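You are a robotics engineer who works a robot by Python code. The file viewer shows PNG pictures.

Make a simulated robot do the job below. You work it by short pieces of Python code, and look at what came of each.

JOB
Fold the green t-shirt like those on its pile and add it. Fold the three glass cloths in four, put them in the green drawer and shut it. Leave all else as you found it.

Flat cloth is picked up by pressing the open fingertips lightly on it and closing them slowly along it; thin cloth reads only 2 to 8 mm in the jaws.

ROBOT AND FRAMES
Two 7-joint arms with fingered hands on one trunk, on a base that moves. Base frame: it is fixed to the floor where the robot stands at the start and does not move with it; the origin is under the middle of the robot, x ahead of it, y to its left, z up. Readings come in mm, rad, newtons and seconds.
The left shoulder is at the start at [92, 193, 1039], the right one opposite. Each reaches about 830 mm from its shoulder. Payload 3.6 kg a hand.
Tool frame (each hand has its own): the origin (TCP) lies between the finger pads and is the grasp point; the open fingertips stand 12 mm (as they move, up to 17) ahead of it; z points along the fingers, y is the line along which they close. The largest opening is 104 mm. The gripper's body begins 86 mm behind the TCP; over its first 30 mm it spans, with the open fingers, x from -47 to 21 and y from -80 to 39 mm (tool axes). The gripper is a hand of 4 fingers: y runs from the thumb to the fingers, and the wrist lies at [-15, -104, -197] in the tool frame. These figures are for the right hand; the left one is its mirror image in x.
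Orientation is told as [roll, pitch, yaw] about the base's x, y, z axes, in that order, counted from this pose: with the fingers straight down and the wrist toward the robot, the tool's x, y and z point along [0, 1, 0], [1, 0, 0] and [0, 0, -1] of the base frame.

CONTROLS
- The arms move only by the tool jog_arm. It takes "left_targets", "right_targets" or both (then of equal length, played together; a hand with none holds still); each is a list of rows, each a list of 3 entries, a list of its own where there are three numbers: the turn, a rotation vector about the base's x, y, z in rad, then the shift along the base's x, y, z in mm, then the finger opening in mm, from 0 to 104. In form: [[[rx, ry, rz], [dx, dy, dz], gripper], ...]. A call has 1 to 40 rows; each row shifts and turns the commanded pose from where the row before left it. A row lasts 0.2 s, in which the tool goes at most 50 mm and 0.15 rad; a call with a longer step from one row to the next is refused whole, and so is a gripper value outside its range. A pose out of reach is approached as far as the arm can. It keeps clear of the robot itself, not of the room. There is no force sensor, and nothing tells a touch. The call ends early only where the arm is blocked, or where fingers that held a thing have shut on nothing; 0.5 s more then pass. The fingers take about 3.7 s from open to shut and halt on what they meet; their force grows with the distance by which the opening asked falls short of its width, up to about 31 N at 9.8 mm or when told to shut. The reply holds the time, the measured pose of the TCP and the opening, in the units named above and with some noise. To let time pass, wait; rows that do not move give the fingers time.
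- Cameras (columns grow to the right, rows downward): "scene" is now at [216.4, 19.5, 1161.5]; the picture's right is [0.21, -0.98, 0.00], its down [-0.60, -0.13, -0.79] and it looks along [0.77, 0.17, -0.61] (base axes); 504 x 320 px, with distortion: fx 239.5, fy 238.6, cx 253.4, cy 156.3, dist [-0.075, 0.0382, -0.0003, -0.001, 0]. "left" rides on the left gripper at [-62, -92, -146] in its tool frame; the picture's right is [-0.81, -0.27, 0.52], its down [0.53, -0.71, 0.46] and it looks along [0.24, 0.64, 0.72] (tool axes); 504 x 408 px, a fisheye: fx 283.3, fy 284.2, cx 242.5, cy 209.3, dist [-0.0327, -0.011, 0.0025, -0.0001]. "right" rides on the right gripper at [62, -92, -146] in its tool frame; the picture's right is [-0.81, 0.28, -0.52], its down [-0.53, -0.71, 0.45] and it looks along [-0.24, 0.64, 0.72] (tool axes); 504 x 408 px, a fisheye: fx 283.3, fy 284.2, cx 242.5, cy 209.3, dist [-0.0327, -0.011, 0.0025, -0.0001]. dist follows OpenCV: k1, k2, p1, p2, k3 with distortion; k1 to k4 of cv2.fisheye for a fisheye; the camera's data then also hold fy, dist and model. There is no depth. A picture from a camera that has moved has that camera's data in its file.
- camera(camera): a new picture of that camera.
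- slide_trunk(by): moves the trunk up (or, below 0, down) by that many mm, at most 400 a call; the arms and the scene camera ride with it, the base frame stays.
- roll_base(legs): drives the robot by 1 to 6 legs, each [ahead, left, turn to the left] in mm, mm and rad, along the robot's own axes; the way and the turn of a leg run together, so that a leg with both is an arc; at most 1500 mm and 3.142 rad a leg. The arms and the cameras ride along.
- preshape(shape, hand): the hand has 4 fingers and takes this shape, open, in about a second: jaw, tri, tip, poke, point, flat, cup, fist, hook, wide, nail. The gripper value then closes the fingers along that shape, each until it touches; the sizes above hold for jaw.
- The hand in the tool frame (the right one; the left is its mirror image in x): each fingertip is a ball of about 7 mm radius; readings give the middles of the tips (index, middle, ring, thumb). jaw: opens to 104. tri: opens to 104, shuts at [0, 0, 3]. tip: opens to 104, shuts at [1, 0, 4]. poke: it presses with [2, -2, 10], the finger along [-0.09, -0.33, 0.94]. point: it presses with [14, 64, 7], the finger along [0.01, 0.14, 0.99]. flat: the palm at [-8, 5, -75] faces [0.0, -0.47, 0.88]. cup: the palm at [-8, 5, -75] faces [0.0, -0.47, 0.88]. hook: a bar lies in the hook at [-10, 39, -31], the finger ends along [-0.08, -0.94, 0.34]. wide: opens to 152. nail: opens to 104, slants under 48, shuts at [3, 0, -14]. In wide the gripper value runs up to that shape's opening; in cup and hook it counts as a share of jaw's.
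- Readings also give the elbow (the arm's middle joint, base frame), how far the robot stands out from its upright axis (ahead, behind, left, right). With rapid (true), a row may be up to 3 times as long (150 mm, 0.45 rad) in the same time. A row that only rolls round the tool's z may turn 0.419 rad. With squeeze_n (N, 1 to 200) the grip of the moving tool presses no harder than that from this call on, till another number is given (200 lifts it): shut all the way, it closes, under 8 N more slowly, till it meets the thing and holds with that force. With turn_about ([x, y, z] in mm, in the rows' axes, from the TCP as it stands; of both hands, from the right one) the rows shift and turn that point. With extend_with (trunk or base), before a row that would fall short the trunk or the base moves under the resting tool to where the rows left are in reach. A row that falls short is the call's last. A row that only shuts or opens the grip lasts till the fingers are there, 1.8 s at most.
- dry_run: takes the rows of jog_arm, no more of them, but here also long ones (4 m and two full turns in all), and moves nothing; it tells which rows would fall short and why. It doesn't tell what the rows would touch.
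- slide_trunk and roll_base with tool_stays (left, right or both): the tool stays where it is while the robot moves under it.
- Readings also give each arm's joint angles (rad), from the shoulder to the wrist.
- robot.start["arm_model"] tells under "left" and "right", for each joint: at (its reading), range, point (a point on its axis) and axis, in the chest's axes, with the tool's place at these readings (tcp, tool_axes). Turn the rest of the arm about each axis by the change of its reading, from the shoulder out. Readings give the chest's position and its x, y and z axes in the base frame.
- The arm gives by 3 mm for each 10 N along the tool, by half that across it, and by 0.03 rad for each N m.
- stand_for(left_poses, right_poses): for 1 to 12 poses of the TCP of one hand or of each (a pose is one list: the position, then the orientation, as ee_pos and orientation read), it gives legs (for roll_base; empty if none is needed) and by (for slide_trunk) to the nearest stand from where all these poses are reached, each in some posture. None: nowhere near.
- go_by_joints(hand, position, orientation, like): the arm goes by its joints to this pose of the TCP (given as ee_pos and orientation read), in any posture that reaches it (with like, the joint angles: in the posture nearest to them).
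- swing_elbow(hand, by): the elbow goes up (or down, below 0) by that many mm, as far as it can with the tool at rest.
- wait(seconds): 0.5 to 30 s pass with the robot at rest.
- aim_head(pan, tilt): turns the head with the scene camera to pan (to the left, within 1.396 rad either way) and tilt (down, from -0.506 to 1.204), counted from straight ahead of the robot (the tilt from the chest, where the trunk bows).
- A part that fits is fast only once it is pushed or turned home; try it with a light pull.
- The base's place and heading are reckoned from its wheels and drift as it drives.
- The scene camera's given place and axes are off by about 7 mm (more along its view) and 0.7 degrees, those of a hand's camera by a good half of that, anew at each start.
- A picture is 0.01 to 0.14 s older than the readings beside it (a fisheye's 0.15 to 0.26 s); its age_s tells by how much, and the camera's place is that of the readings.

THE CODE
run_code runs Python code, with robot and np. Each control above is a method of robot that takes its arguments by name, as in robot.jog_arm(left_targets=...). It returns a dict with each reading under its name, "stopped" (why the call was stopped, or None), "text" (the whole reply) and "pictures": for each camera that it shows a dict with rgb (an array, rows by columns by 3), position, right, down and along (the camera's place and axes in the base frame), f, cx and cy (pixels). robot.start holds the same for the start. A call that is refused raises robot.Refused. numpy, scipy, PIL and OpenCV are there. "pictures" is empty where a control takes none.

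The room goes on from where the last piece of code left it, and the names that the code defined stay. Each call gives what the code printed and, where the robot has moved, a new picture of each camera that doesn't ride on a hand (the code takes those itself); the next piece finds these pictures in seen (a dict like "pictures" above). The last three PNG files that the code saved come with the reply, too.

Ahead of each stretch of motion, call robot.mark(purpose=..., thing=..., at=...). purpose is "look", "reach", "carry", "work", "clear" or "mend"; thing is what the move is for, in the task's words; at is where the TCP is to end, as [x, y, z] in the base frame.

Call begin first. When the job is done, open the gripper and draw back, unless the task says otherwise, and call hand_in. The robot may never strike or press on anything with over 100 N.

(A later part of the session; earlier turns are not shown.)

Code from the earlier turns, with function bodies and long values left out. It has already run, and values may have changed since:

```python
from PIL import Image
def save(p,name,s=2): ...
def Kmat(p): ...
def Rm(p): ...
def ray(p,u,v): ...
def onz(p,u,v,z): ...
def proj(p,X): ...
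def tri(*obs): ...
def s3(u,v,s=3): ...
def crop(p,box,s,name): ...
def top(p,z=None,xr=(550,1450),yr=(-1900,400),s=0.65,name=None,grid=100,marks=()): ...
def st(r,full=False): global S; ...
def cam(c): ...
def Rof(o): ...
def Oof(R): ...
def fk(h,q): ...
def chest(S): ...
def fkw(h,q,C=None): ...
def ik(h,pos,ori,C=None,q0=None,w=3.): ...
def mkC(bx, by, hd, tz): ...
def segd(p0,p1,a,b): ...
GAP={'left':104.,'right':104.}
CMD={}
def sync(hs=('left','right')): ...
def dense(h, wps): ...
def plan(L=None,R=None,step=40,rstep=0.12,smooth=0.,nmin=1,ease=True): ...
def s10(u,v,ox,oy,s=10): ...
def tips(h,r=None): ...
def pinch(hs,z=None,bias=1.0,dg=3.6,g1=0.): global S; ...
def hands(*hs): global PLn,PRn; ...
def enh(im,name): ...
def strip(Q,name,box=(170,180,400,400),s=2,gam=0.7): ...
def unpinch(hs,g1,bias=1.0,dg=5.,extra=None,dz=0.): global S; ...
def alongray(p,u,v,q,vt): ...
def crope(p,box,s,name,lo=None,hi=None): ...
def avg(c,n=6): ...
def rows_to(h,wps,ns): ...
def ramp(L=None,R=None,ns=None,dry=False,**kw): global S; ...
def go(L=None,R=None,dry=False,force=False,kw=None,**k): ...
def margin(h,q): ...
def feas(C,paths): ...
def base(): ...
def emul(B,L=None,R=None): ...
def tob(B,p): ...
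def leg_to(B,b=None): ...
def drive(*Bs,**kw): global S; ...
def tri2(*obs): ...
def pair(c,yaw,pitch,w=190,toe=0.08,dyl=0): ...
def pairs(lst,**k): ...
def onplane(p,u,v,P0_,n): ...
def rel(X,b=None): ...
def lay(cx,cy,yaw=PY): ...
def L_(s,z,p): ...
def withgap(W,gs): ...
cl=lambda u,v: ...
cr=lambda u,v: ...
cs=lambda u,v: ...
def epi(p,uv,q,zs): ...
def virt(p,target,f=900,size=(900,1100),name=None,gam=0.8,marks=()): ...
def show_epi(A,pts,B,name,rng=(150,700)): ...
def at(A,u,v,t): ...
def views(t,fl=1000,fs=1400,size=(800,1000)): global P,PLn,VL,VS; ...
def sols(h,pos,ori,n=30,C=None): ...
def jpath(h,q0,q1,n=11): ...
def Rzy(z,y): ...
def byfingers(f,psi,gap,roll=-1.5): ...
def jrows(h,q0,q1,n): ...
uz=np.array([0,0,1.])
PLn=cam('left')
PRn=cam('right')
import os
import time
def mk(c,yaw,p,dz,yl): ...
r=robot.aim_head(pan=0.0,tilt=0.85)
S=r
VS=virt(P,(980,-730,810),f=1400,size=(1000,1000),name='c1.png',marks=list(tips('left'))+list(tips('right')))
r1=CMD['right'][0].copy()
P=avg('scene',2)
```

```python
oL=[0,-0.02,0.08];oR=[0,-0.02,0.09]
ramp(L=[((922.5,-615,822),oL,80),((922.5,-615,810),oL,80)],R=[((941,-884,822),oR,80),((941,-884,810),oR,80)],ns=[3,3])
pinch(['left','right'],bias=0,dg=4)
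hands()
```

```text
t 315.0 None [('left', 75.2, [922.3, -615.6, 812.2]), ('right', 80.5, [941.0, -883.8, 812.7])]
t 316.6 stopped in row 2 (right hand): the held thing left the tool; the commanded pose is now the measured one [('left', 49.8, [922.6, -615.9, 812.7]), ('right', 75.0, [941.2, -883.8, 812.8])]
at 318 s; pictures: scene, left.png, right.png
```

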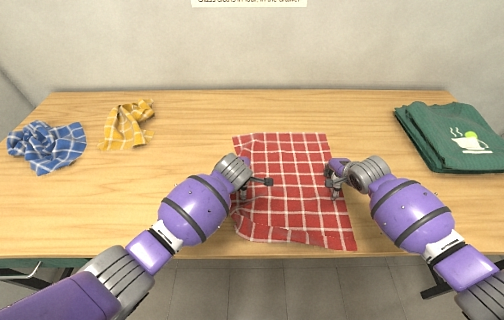

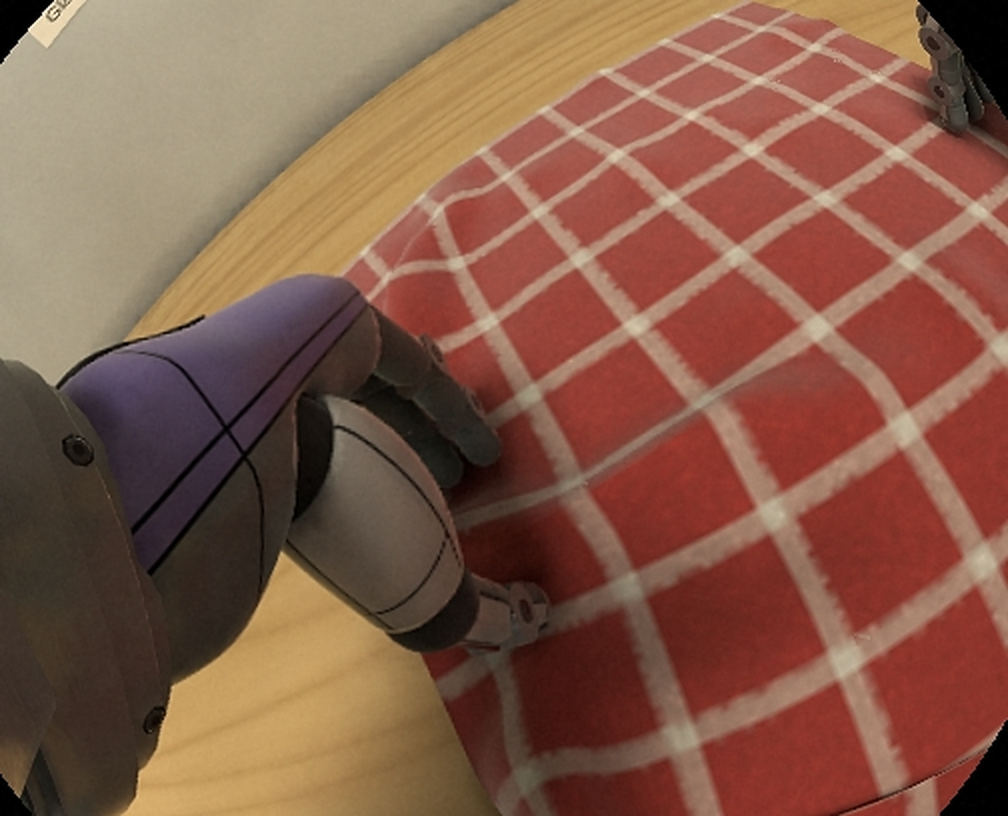

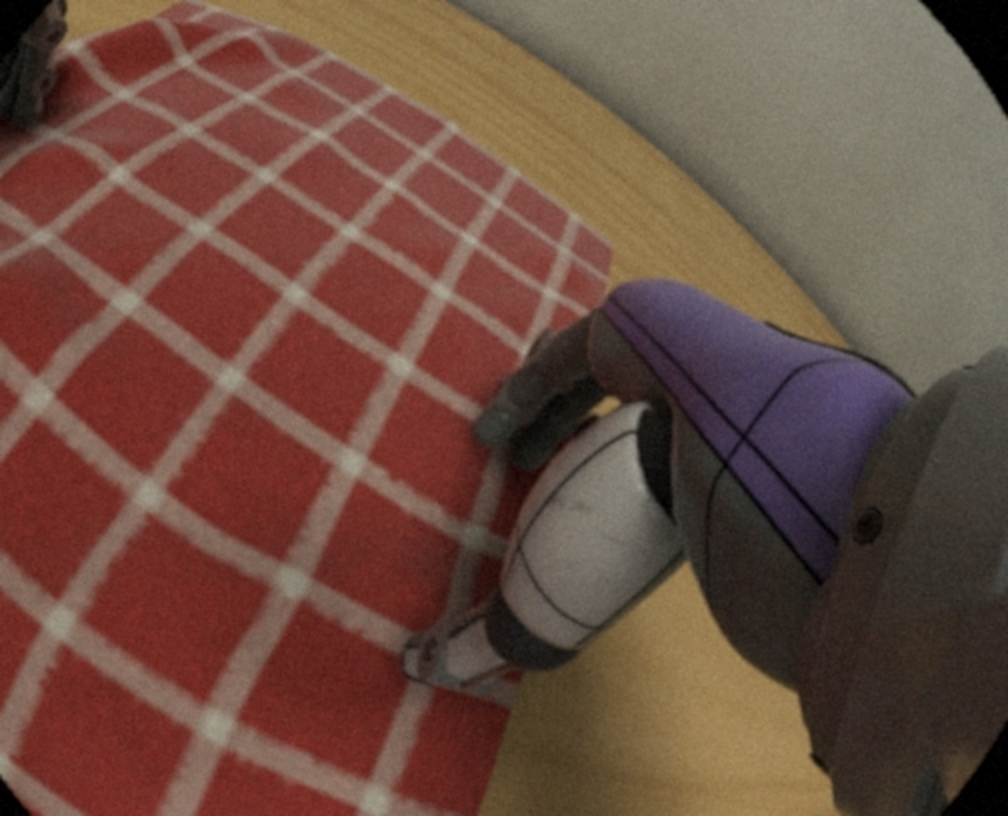

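```python
print(S['text'][-900:])
sync();GAP['left']=S['left_finger_gap'];GAP['right']=S['right_finger_gap']
pinch(['left','right'],z=810.3,bias=0,dg=4)
hands()
```

```text
0.035, -1.059, 0.756]
left_elbow: [564.0, -467.0, 1035.0]
right_ee_pos: [941.2, -883.8, 812.8]
right_orientation: [0.004, -0.018, 0.091]
right_finger_gap: 75.0
right_shape: jaw
right_fingertips: [[7.0, 42.1, 4.6], [-11.0, 42.5, 3.9], [-28.4, 43.9, -0.7], [0.6, -50.2, 1.4]]
right_joint angles: [0.543, 0.55, -0.571, 1.412, 0.356, -0.88, 0.499]
right_elbow: [573.0, -1022.0, 1056.0]
left joints allow a turn about the tool's z of: [1.571, -1.222]
right joints allow a turn about the tool's z of: [1.92, -1.396]
trunk travel left (down, up): [-524.0, 12.0]
robot x, y, heading: [407.9, -695.0, 0.085]
stands out: [590.0, 260.0, 290.0, 420.0]
chest position: [402.1, -693.9, 1306.0]
chest axes: [[0.9814, 0.0859, -0.1716], [-0.0872, 0.9962, 0.0], [0.171, 0.0149, 0.9852]]
head pan, tilt: [0.0, 0.85]
stopped in row 2 (right hand): the held thing left the tool; the commanded pose is now the measured one
t 325.8 None [('left', 8.5, [923.1, -616.0, 811.7]), ('right', 9.0, [941.7, -883.2, 812.1])]
at 326 s; pictures: scene, left.png, right.png
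```

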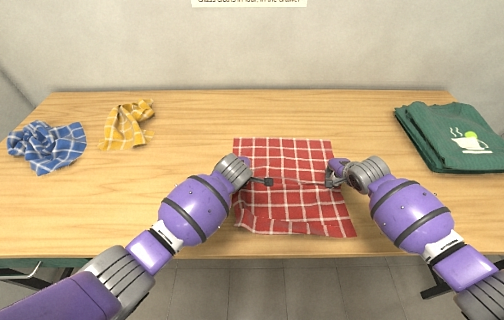

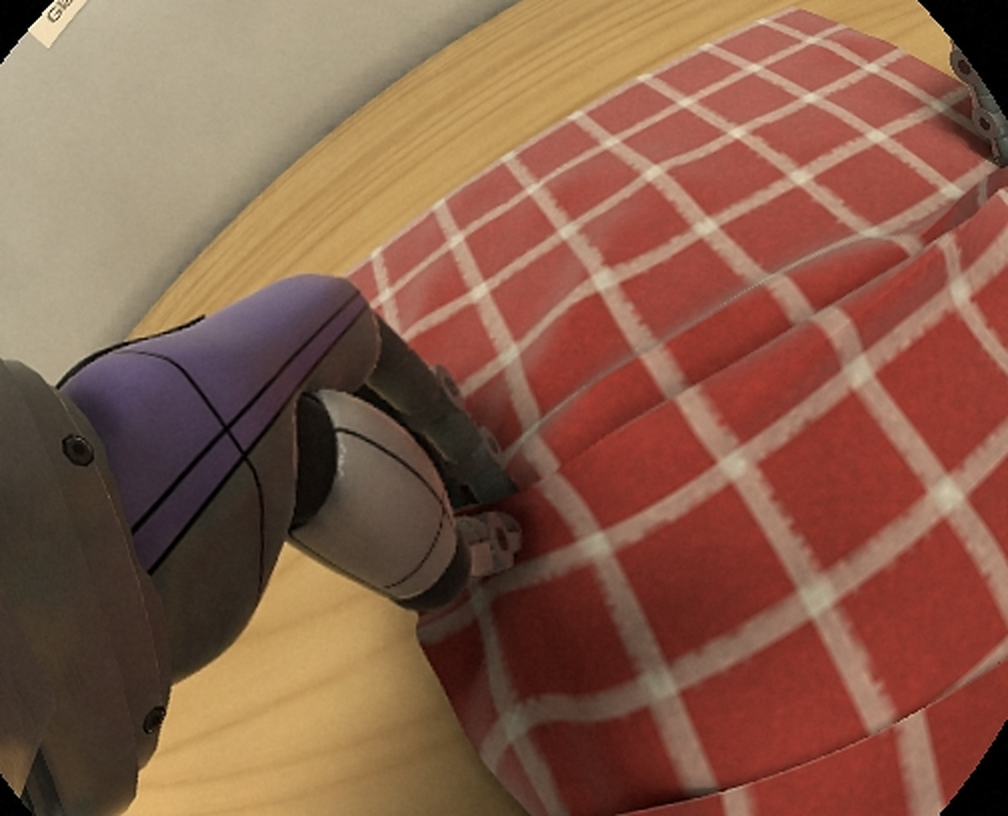

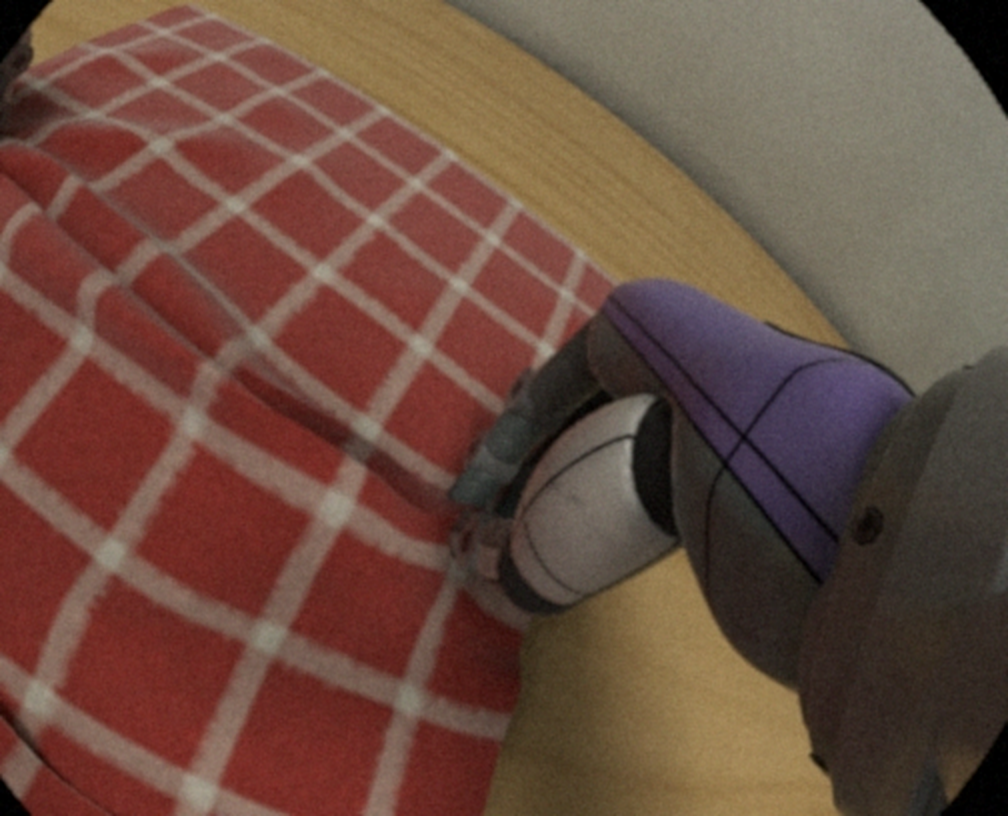

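```python
robot.mark(purpose='work',thing='red glass cloth',at=[960,-560,1085])
W=withgap(pairs([((934,-749,930),0.07,-0.1),((985,-690,1090),0.2,-0.5)],w=268,toe=0.02),[0,0])
go(**W,step=24)
time.sleep(1)
P=avg('scene',2)
VS=virt(P,(985,-690,950),f=1200,size=(1000,900),name='c1.png')
hands()
for yaw,c in[(0.8,(900,-540))]:
    d=np.array([np.cos(yaw),np.sin(yaw)])
    Wp=pairs([((*(np.array(c)+250*d),1070),yaw,-0.6),((*c,832),yaw,-0.45)],w=268,toe=0.02)
    print(emul(base(),**Wp))
```

```text
t 329.3 rows 14 err {'left': [-0.3, 0.3, -0.6], 'right': [0.2, 0.1, -0.4]} gaps 5.5 7.0
right hand would fall short: row 1, 2 (row 1: the arm is stretched; short by 96.0 mm and 0.157 rad; another posture of the arm reaches the last pose; with extend_with the robot looks for a place from which the rows are in reach)
at 331 s; pictures: scene, c1.png, left.png, right.png
```

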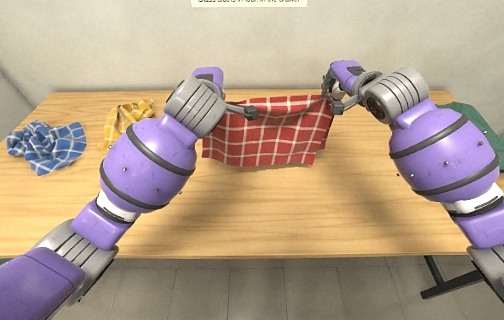

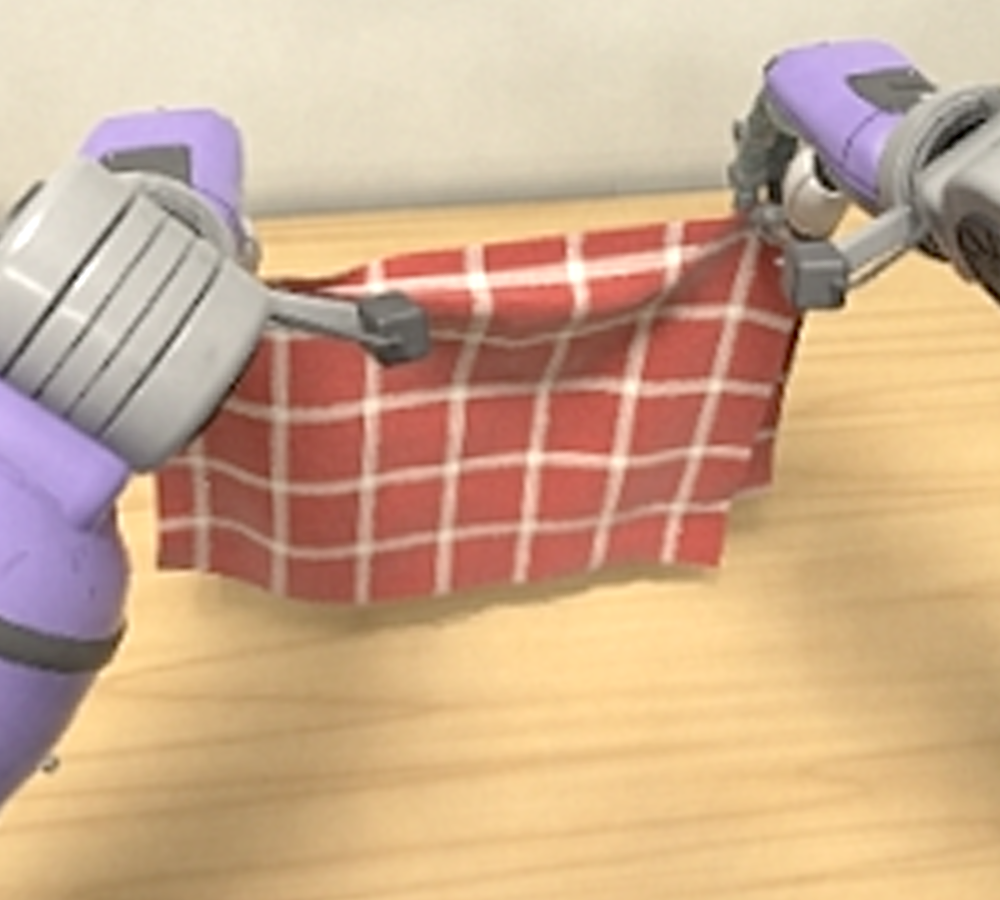

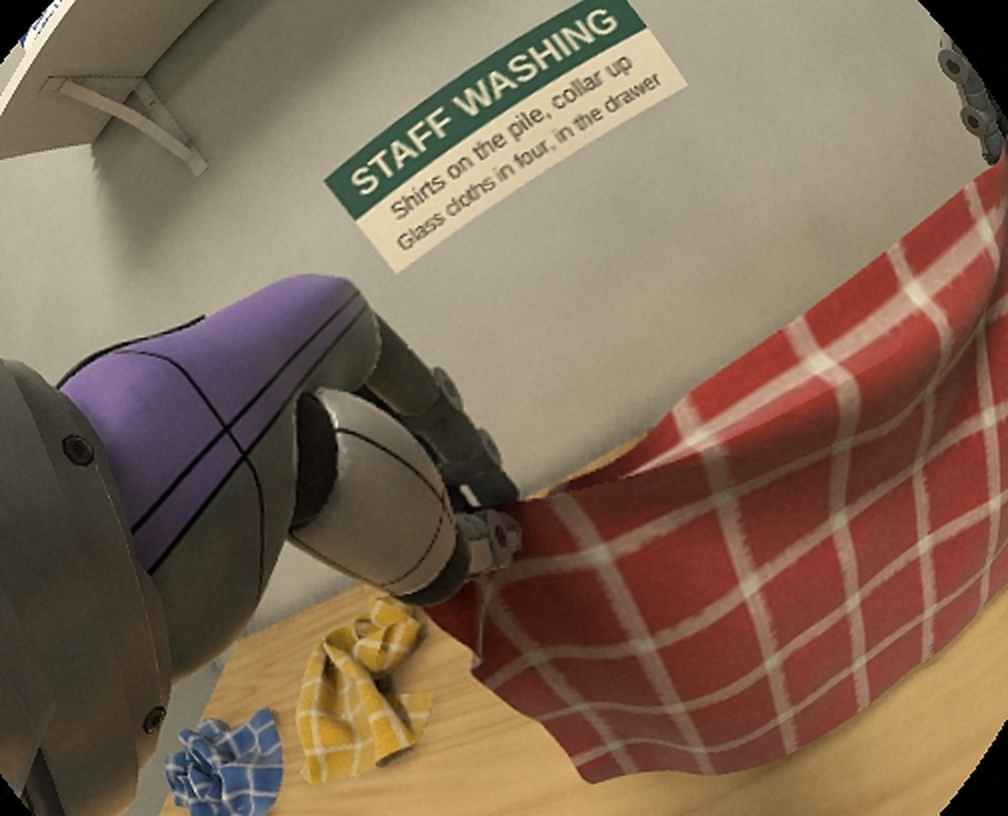

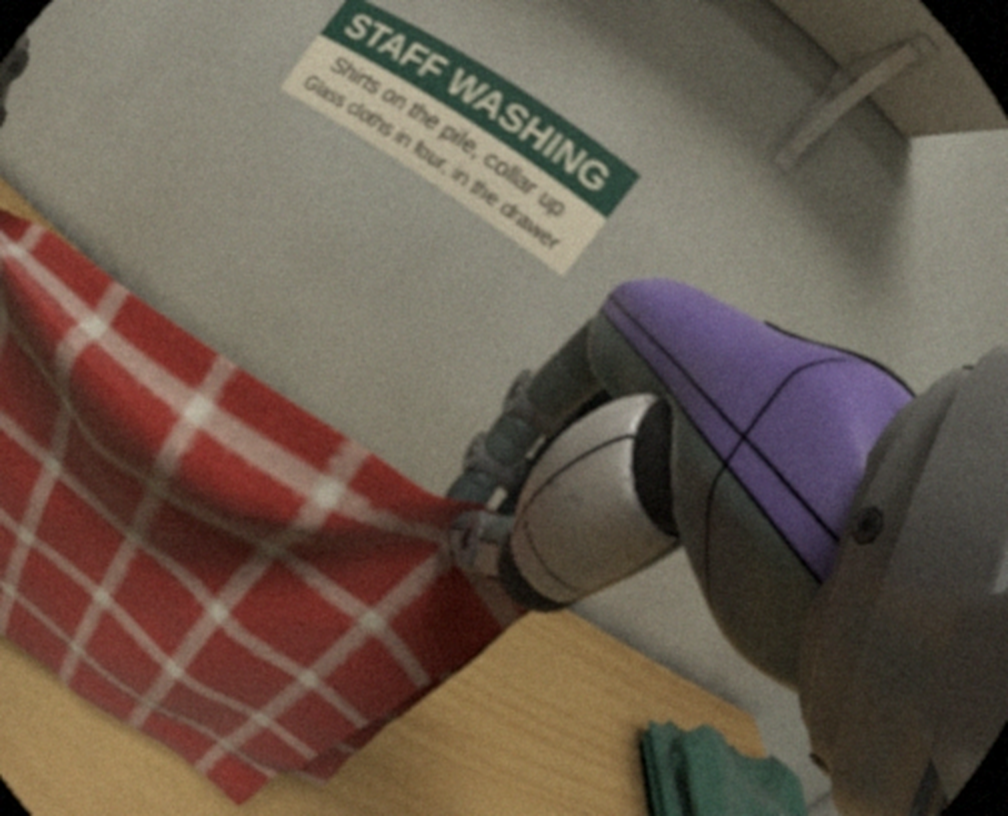

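```python
P=avg('scene',3)
VS=virt(P,(985,-690,930),f=1500,size=(1100,800),name='c1.png')
PRn=cam('right');PLn=cam('left')
crope(PRn,(60,300,230,408),6,'right.png') 
```

```text
at 331 s; pictures: c1.png, right.png
```

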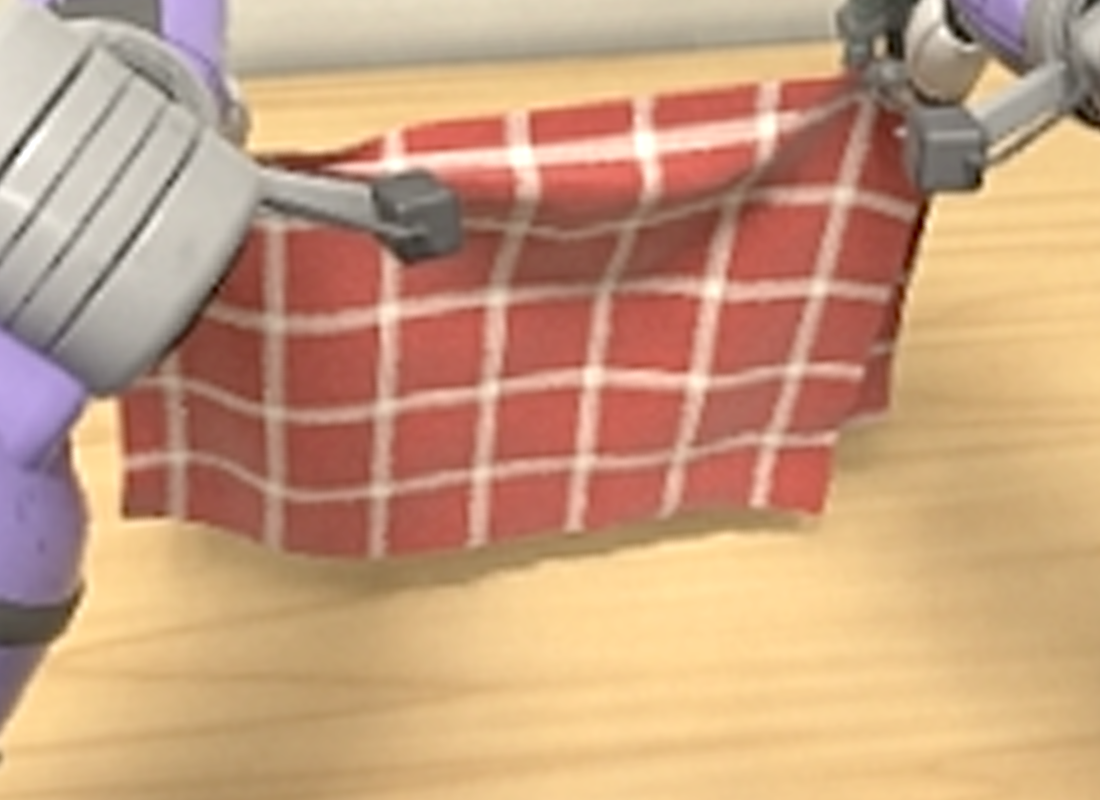

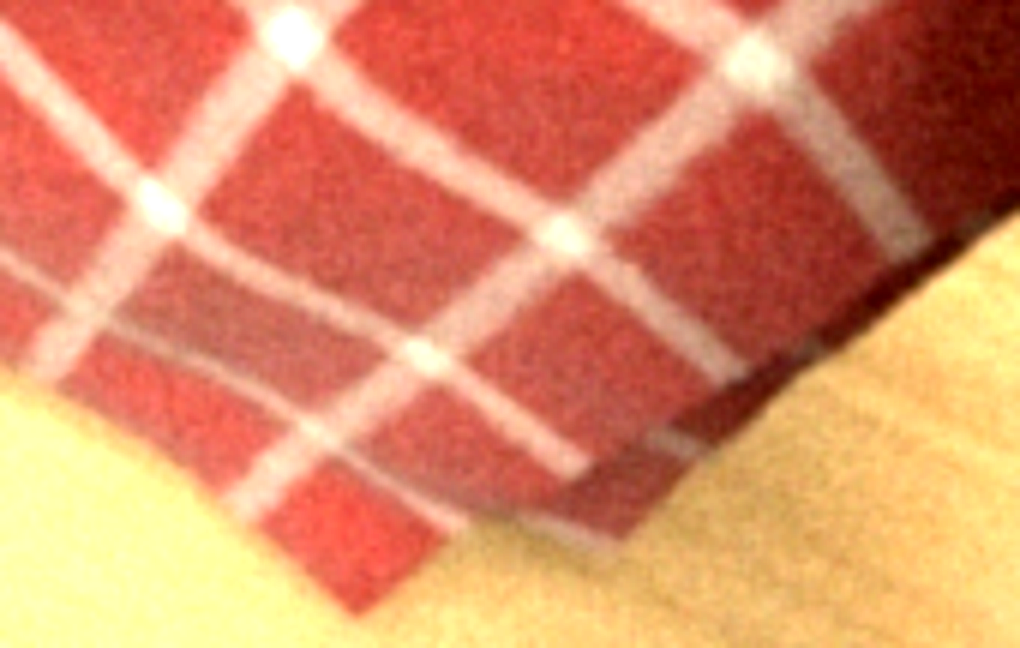

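```python
print(tri((VS,822,515),(PRn,60+358/6,300+615/6)))
print(tri((VS,888,418),(PRn,60+622/6,300+545/6)))
print(tri((VS,122,518),(PLn,590/2,782/2)))
print(tri((VS,378,557),(PLn,790/2,752/2)))
print(tri((VS,478,545),(PLn,862/2,710/2)))
print(S['left_ee_pos'],S['right_ee_pos'])
```

```text
(array([1000.2, -827.6,  829.9]), [1.4, 1.4])
(array([1037.4, -862.5,  862. ]), [1.3, 1.3])
(array([ 961.2, -487.9,  880.9]), [3.1, 3.1])
(array([ 959.9, -604.5,  848.9]), [2.4, 2.4])
(array([ 972.1, -652.3,  841.4]), [2.3, 2.3])
[958.1, -558.4, 1089.4] [1011.8, -821.2, 1089.6]
at 331 s; pictures: none, as the robot has not moved
```

```python
def short(t): 
    return 'OK' if t.startswith('every row') else t[:330]
for al,F in[(0.5,(810,-680)),(0.65,(820,-660)),(0.8,(830,-660)),(0.65,(830,-740))]:
    d=np.array([np.cos(al),np.sin(al)]);F=np.array(F,float)
    print('alpha',al,F)
    print(' lay',short(emul(base(),**pairs([((*(F+265*d),1085),al,-0.6),((*F,832),al,-0.4)],w=268,toe=0.02))))
    print(' corners',short(emul(base(),**pairs([((*(F+215*d),900),al,-0.03),((*(F+215*d),811),al,-0.03)],w=290,toe=0.02))))
    print(' second',short(emul(base(),**pairs([((*(F+121*d),950),al-0.8,-0.03),((*(F+121*d),900),al-np.pi/2,-0.03),((*(F+121*d),812),al-np.pi/2,-0.03)],w=186,toe=0.06))))
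```

```text
alpha 0.5 [ 810. -680.]
 lay OK
 corners right hand would fall short: row 2 (row 2: the arm is stretched; short by 58.0 mm and 0.0 rad; the last pose is in reach with the trunk moved by -100.0 mm; with extend_with the robot looks for a place from which the rows are in reach)
 second left hand would fall short: row 3 (row 3: the arm is stretched; short by 74.0 mm and 0.0 rad; the last pose is in reach with the trunk moved by -100.0 mm; with extend_with the robot looks for a place from which the rows are in reach)
alpha 0.65 [ 820. -660.]
 lay OK
 corners right hand would fall short: row 1, 2 (row 1: the arm is stretched; short by 20.0 mm and 0.052 rad; the last pose is in reach with the trunk moved by -150.0 mm; with extend_with the robot looks for a place from which the rows are in reach)
 second left hand would fall short: row 3 (row 3: the arm is stretched; short by 32.0 mm and 0.0 rad; the last pose is in reach with the trunk moved by -100.0 mm; with extend_with the robot looks for a place from which the rows are in reach)
alpha 0.8 [ 830. -660.]
 lay OK
 corners right hand would fall short: row 1, 2 (row 1: the arm is stretched; short by 45.0 mm and 0.122 rad; the last pose is in reach with the trunk moved by -200.0 mm; with extend_with the robot looks for a place from which the rows are in reach)
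 second OK
alpha 0.65 [ 830. -740.]
 lay OK
 corners right hand would fall short: row 1, 2 (row 1: the arm is stretched; short by 11.0 mm and 0.035 rad; the last pose is in reach with the trunk moved by -150.0 mm; with extend_with the robot looks for a place from which the rows are in reach)
 second left hand would fall short: row 3 (row 3: the arm is stretched; short by 43.0 mm and 0.0 rad; the last pose is in reach with the trunk moved by -100.0 mm; with extend_with the robot looks for a place from which the rows are in reach)
at 331 s; pictures: scene
```

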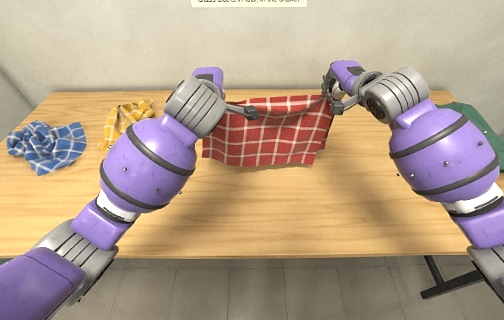

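```python
al=0.6;F=np.array([815,-680.]);d=np.array([np.cos(al),np.sin(al)])
W1=withgap(pairs([((*(F+295*d),1098),al,-0.6)],w=268,toe=0.02),[0])
W2=withgap(pairs([((*(F+190*d),1020),al,-0.58),((*F,831),al,-0.42)],w=268,toe=0.02),[0,0])
robot.mark(purpose='work',thing='red glass cloth',at=W2['L'][-1][0].round().tolist())
go(**W1,step=20)
go(**W2,step=24)
P=avg('scene',2)
top(P,z=804,xr=(660,1200),yr=(-920,-320),s=1.7,name='top.png',grid=50)
hands()
```

```text
t 334.1 rows 13 err {'left': [-0.1, 0.6, -0.2], 'right': [0.7, -0.4, -0.8]} gaps 5.0 4.5
t 338.6 rows 18 err {'left': [-0.4, 0.3, 0.2], 'right': [0.0, -0.6, -0.2]} gaps 4.8 4.0
at 339 s; pictures: scene, top.png, left.png, right.png
```

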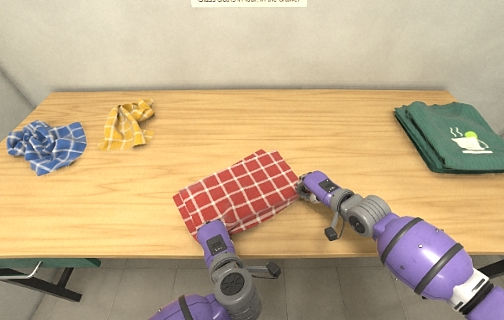

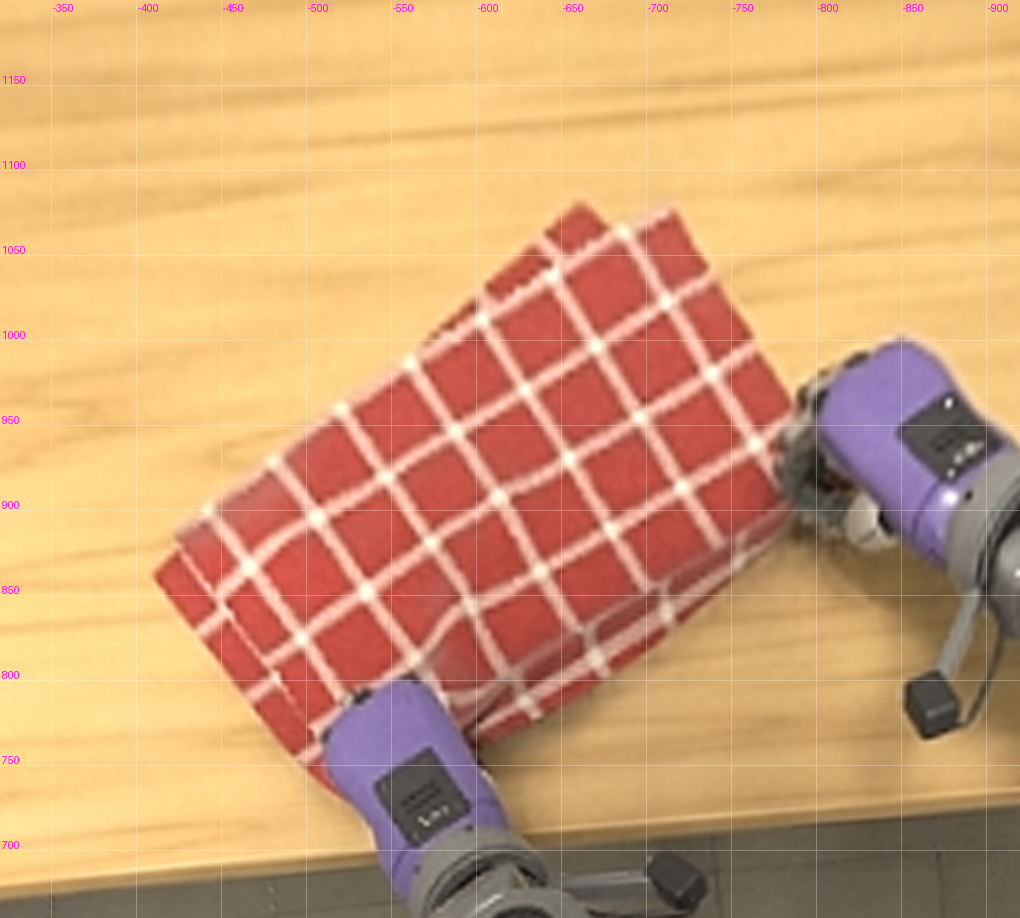

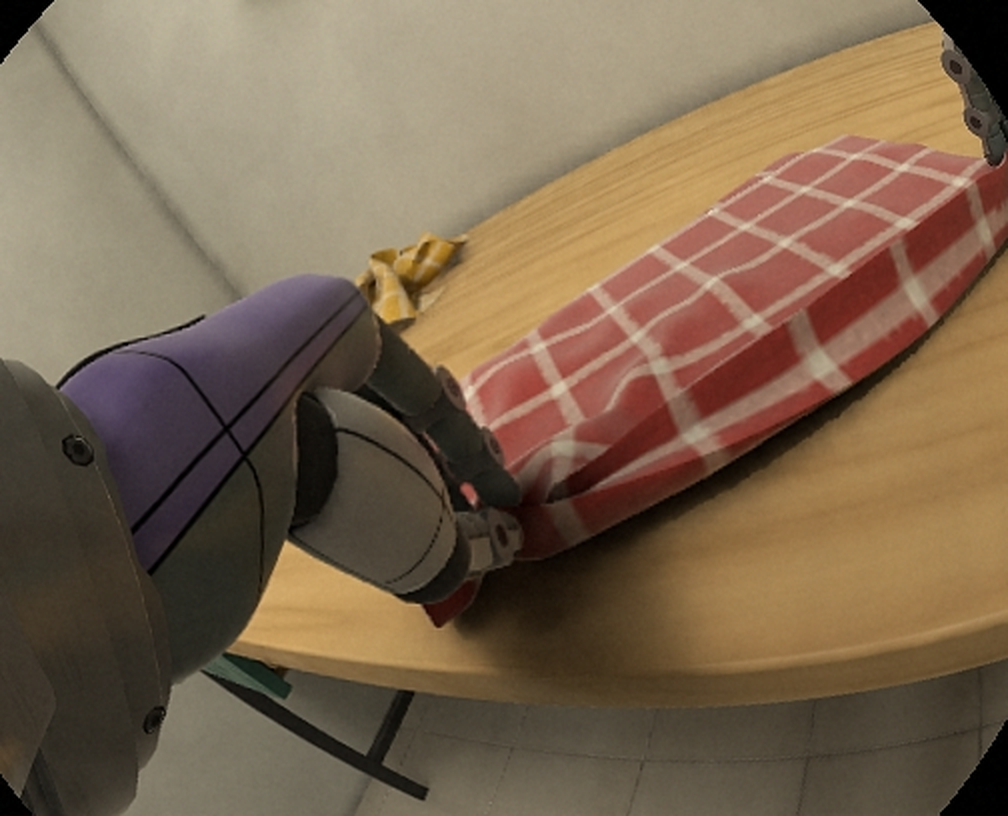

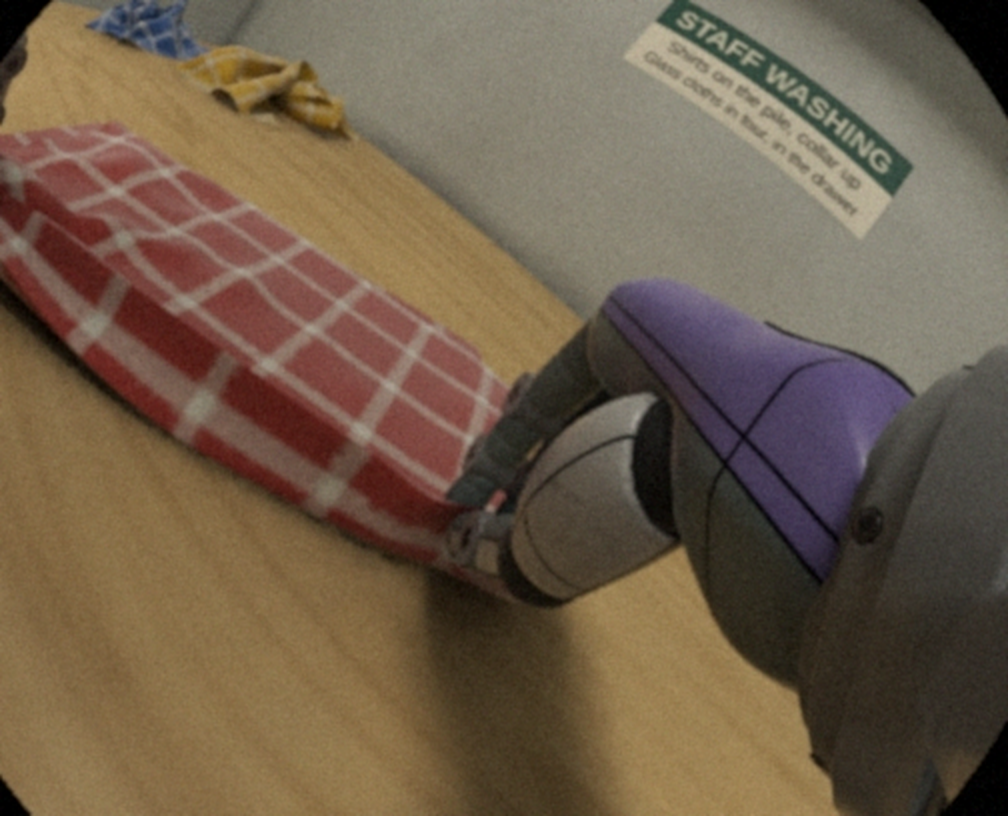

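```python
d3=np.array([*d,0]);n3=np.array([-d[1],d[0],0])
l1=CMD['left'][0].copy();r1=CMD['right'][0].copy()
robot.mark(purpose='clear',thing='red glass cloth',at=(l1+[0,0,90]).round().tolist())
ramp(L=[(l1-16*d3+2*uz,[0,-0.25,0.58],40),(l1-25*d3+50*uz,[0,-0.15,0.5],44),(l1+20*d3+70*n3+125*uz,[0,-0.1,0.3],20)],
     R=[(r1-16*d3+2*uz,[0,-0.25,0.62],40),(r1-25*d3+50*uz,[0,-0.15,0.6],44),(r1+50*d3-20*n3+125*uz,[0,-0.1,0.5],20)],ns=[6,3,5])
P=avg('scene',3)
top(P,z=805,xr=(660,1200),yr=(-920,-320),s=1.7,name='top.png',grid=50)
hands()
```

```text
t 342.0 None [('left', 23.2, [716.2, -500.0, 955.5]), ('right', 21.0, [943.6, -779.1, 956.2])]
at 342 s; pictures: scene, top.png, left.png, right.png
```

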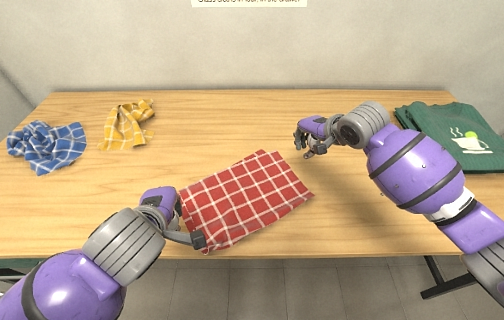

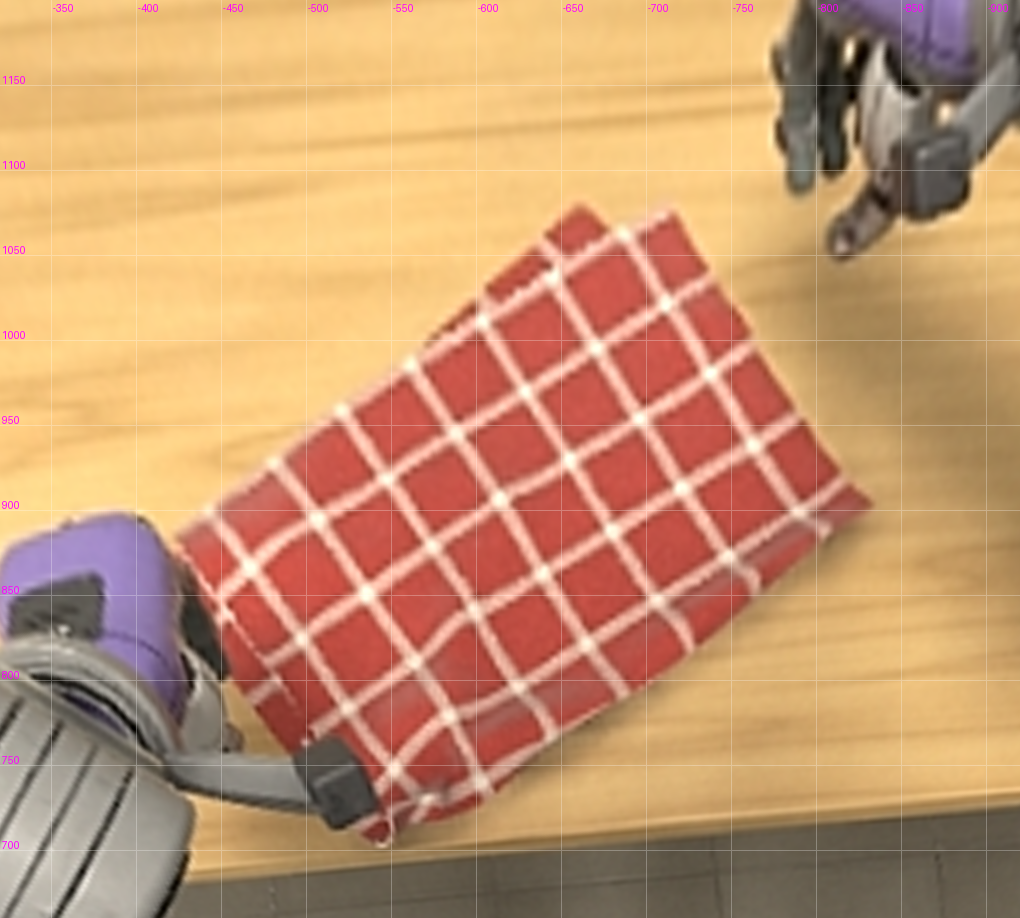

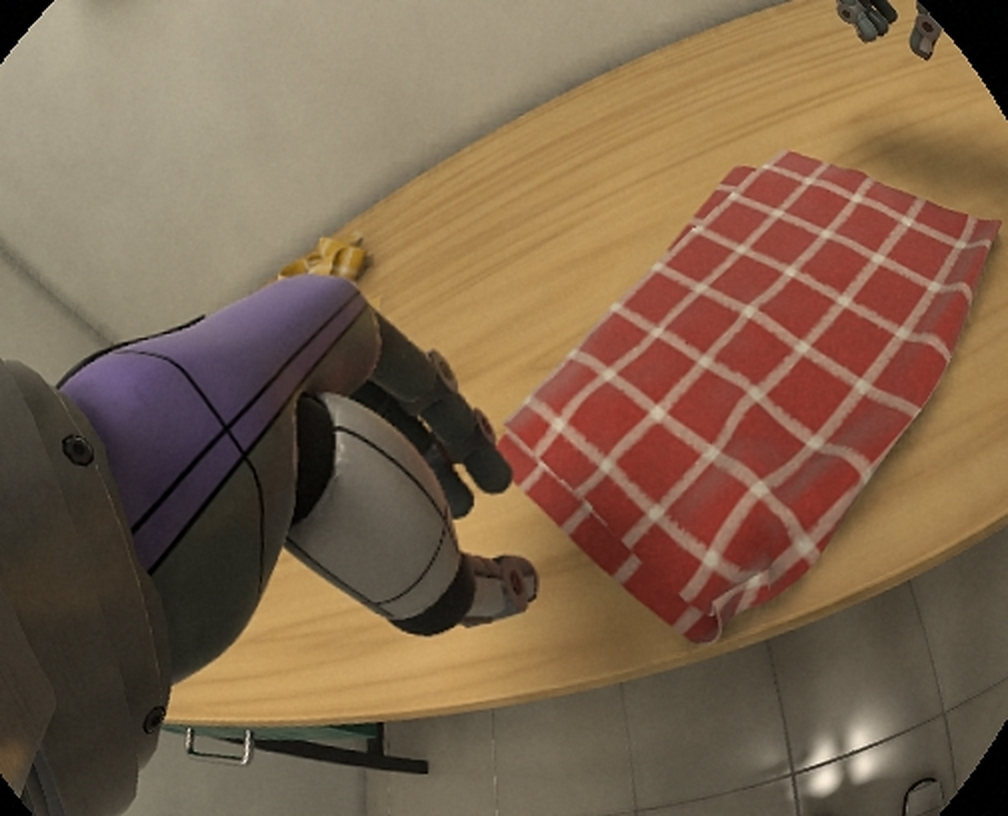

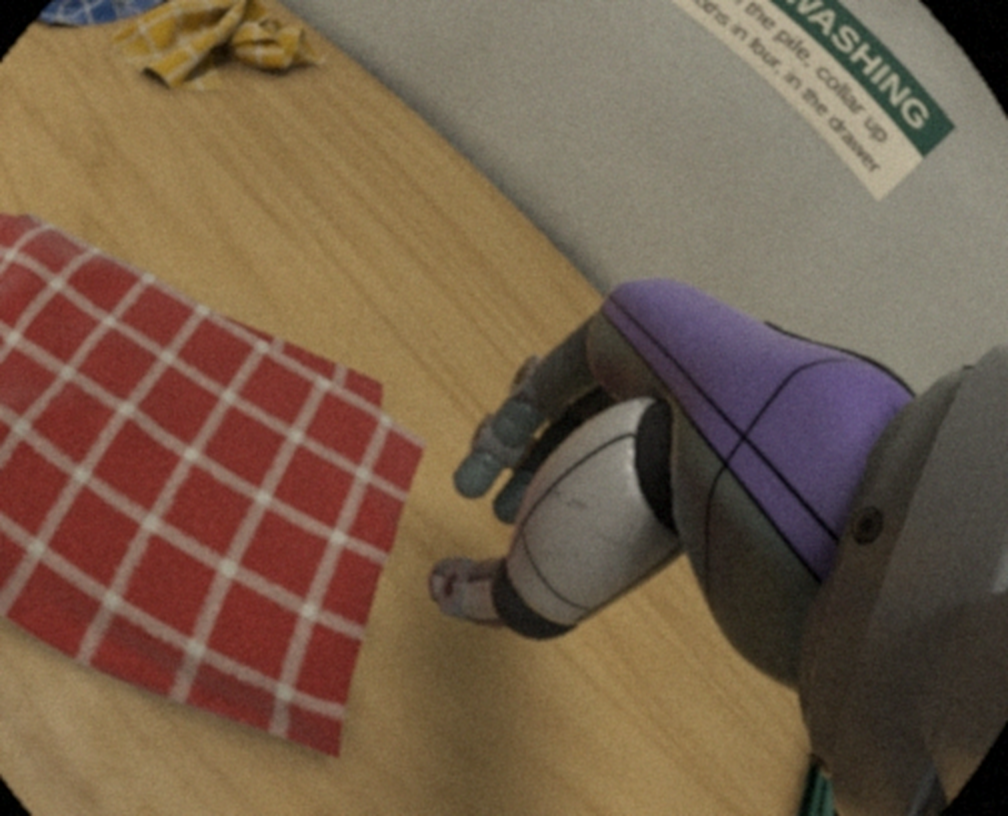

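```python
print(S['right_fingertips'],S['left_fingertips'])
oR=[0,-0.38,0.55];oL=[0,-0.05,0.5]
th=np.array(S['right_fingertips'][3]);pin=np.array([1067,-659,808.5])
pR=pin-Rof(oR)@th;pL=np.array([881,-480,814.5]);print(pR)
print(short(emul(base(),L=[(pL,oL),(pL+32*n3,oL)],R=[(pR,oR),(pR-[0,0,4],oR)])))
```

```text
[[6.0, 16.6, 2.9], [-11.2, 16.4, 2.4], [-28.6, 17.1, 0.5], [1.9, -14.2, 2.1]] [[-6.2, 17.5, 3.3], [11.7, 18.1, 3.9], [27.7, 17.7, 0.0], [0.3, -17.4, 0.5]]
[1078.57131938 -654.13423866  815.7172664 ]
right hand would fall short: row 1, 2 (row 1: the arm is stretched; short by 28.0 mm and 0.035 rad; the last pose is in reach with the trunk moved by -100.0 mm; with extend_with the robot looks for a place from which the rows are in reach)
at 342 s; pictures: scene
```

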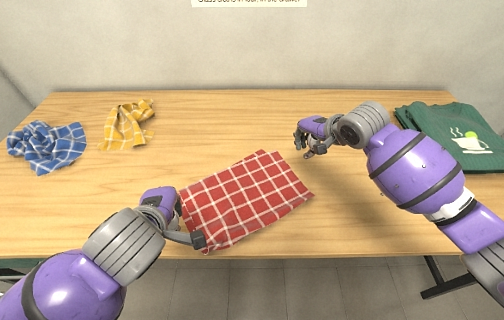

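```python
robot.mark(purpose='reach',thing='red glass cloth',at=pR.round().tolist())
go(L=[(pL+[0,0,135],oL,20)],R=[(pR+[0,0,135],oR,20)],step=35)
r=robot.slide_trunk(by=-100);S=r;sync();print(S['left_ee_pos'],S['right_ee_pos'],S['stopped'])
hands()
A=top(PLn,z=805,xr=(810,970),yr=(-560,-380),s=3,name='a.png',grid=20,marks=list(tips('left')))
B=top(PRn,z=803,xr=(970,1130),yr=(-750,-570),s=3,name='b.png',grid=20,marks=list(tips('right')))
def side(*fs,out='c1.png'):
    Image.fromarray(np.hstack([np.array(Image.open(f)) for f in fs])).save(out)
    for f in fs: os.remove(f)
side('a.png','b.png')
```

```text
t 343.9 rows 7 err {'left': [-0.1, 0.6, 0.1], 'right': [1.1, -0.3, 0.6]} gaps 21.0 20.5
[880.9, -479.6, 850.1] [1080.0, -654.5, 852.2] None
at 346 s; pictures: scene, left.png, right.png, c1.png
```

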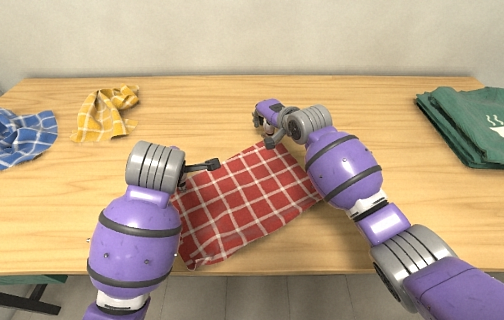

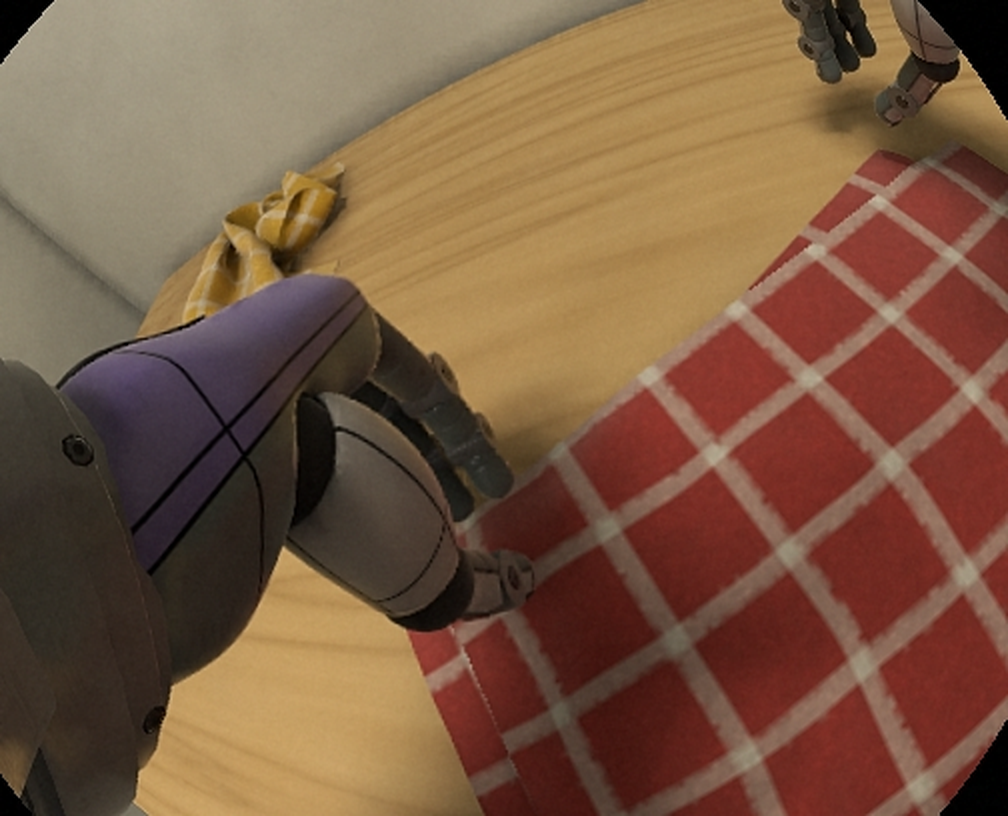

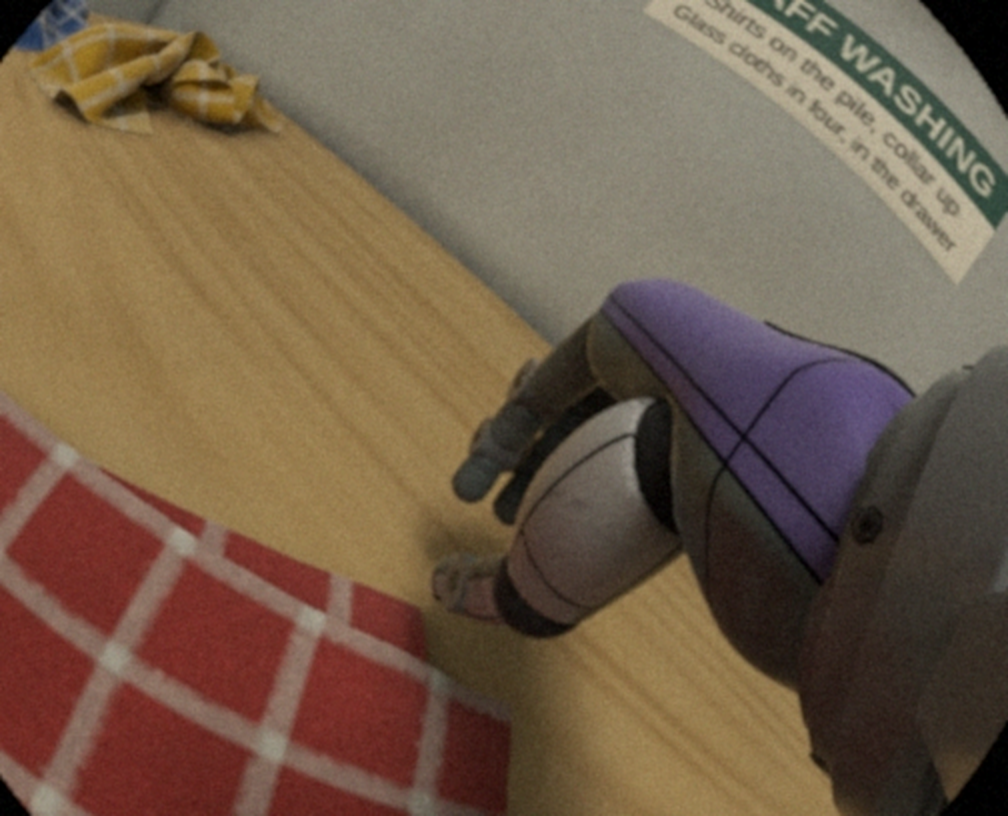

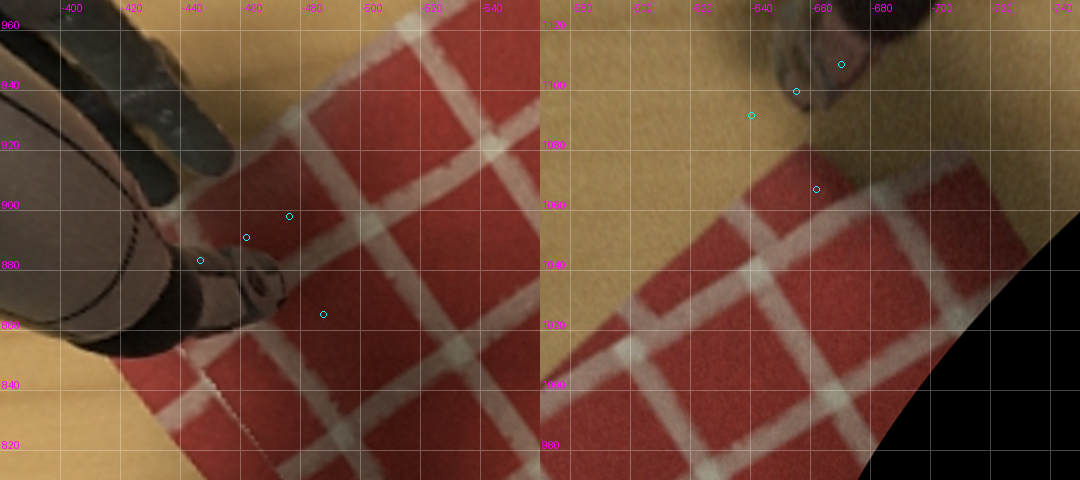

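```python
pR2=CMD['right'][0]+[2,5,0];pR2[2]=812
pL=np.array([879,-481,812.5])
robot.mark(purpose='work',thing='red glass cloth',at=(pL+32*n3-8*d3).round().tolist())
ramp(L=[(pL+[0,0,14],oL,20),(pL,oL,20)],R=[(pR2+[0,0,12],oR,20),(pR2,oR,20)],ns=[3,4])
ramp(L=[(pL+32*n3-8*d3,oL,20)],ns=[7])
P=avg('scene',2)
top(P,z=805,xr=(660,1200),yr=(-920,-320),s=1.7,name='top.png',grid=50)
hands()
```

```text
t 347.5 None [('left', 21.2, [878.2, -481.7, 813.9]), ('right', 20.0, [1081.5, -649.1, 817.0])]
t 349.4 None [('left', 19.5, [854.4, -460.0, 812.6])]
at 350 s; pictures: scene, top.png, left.png, right.png
```

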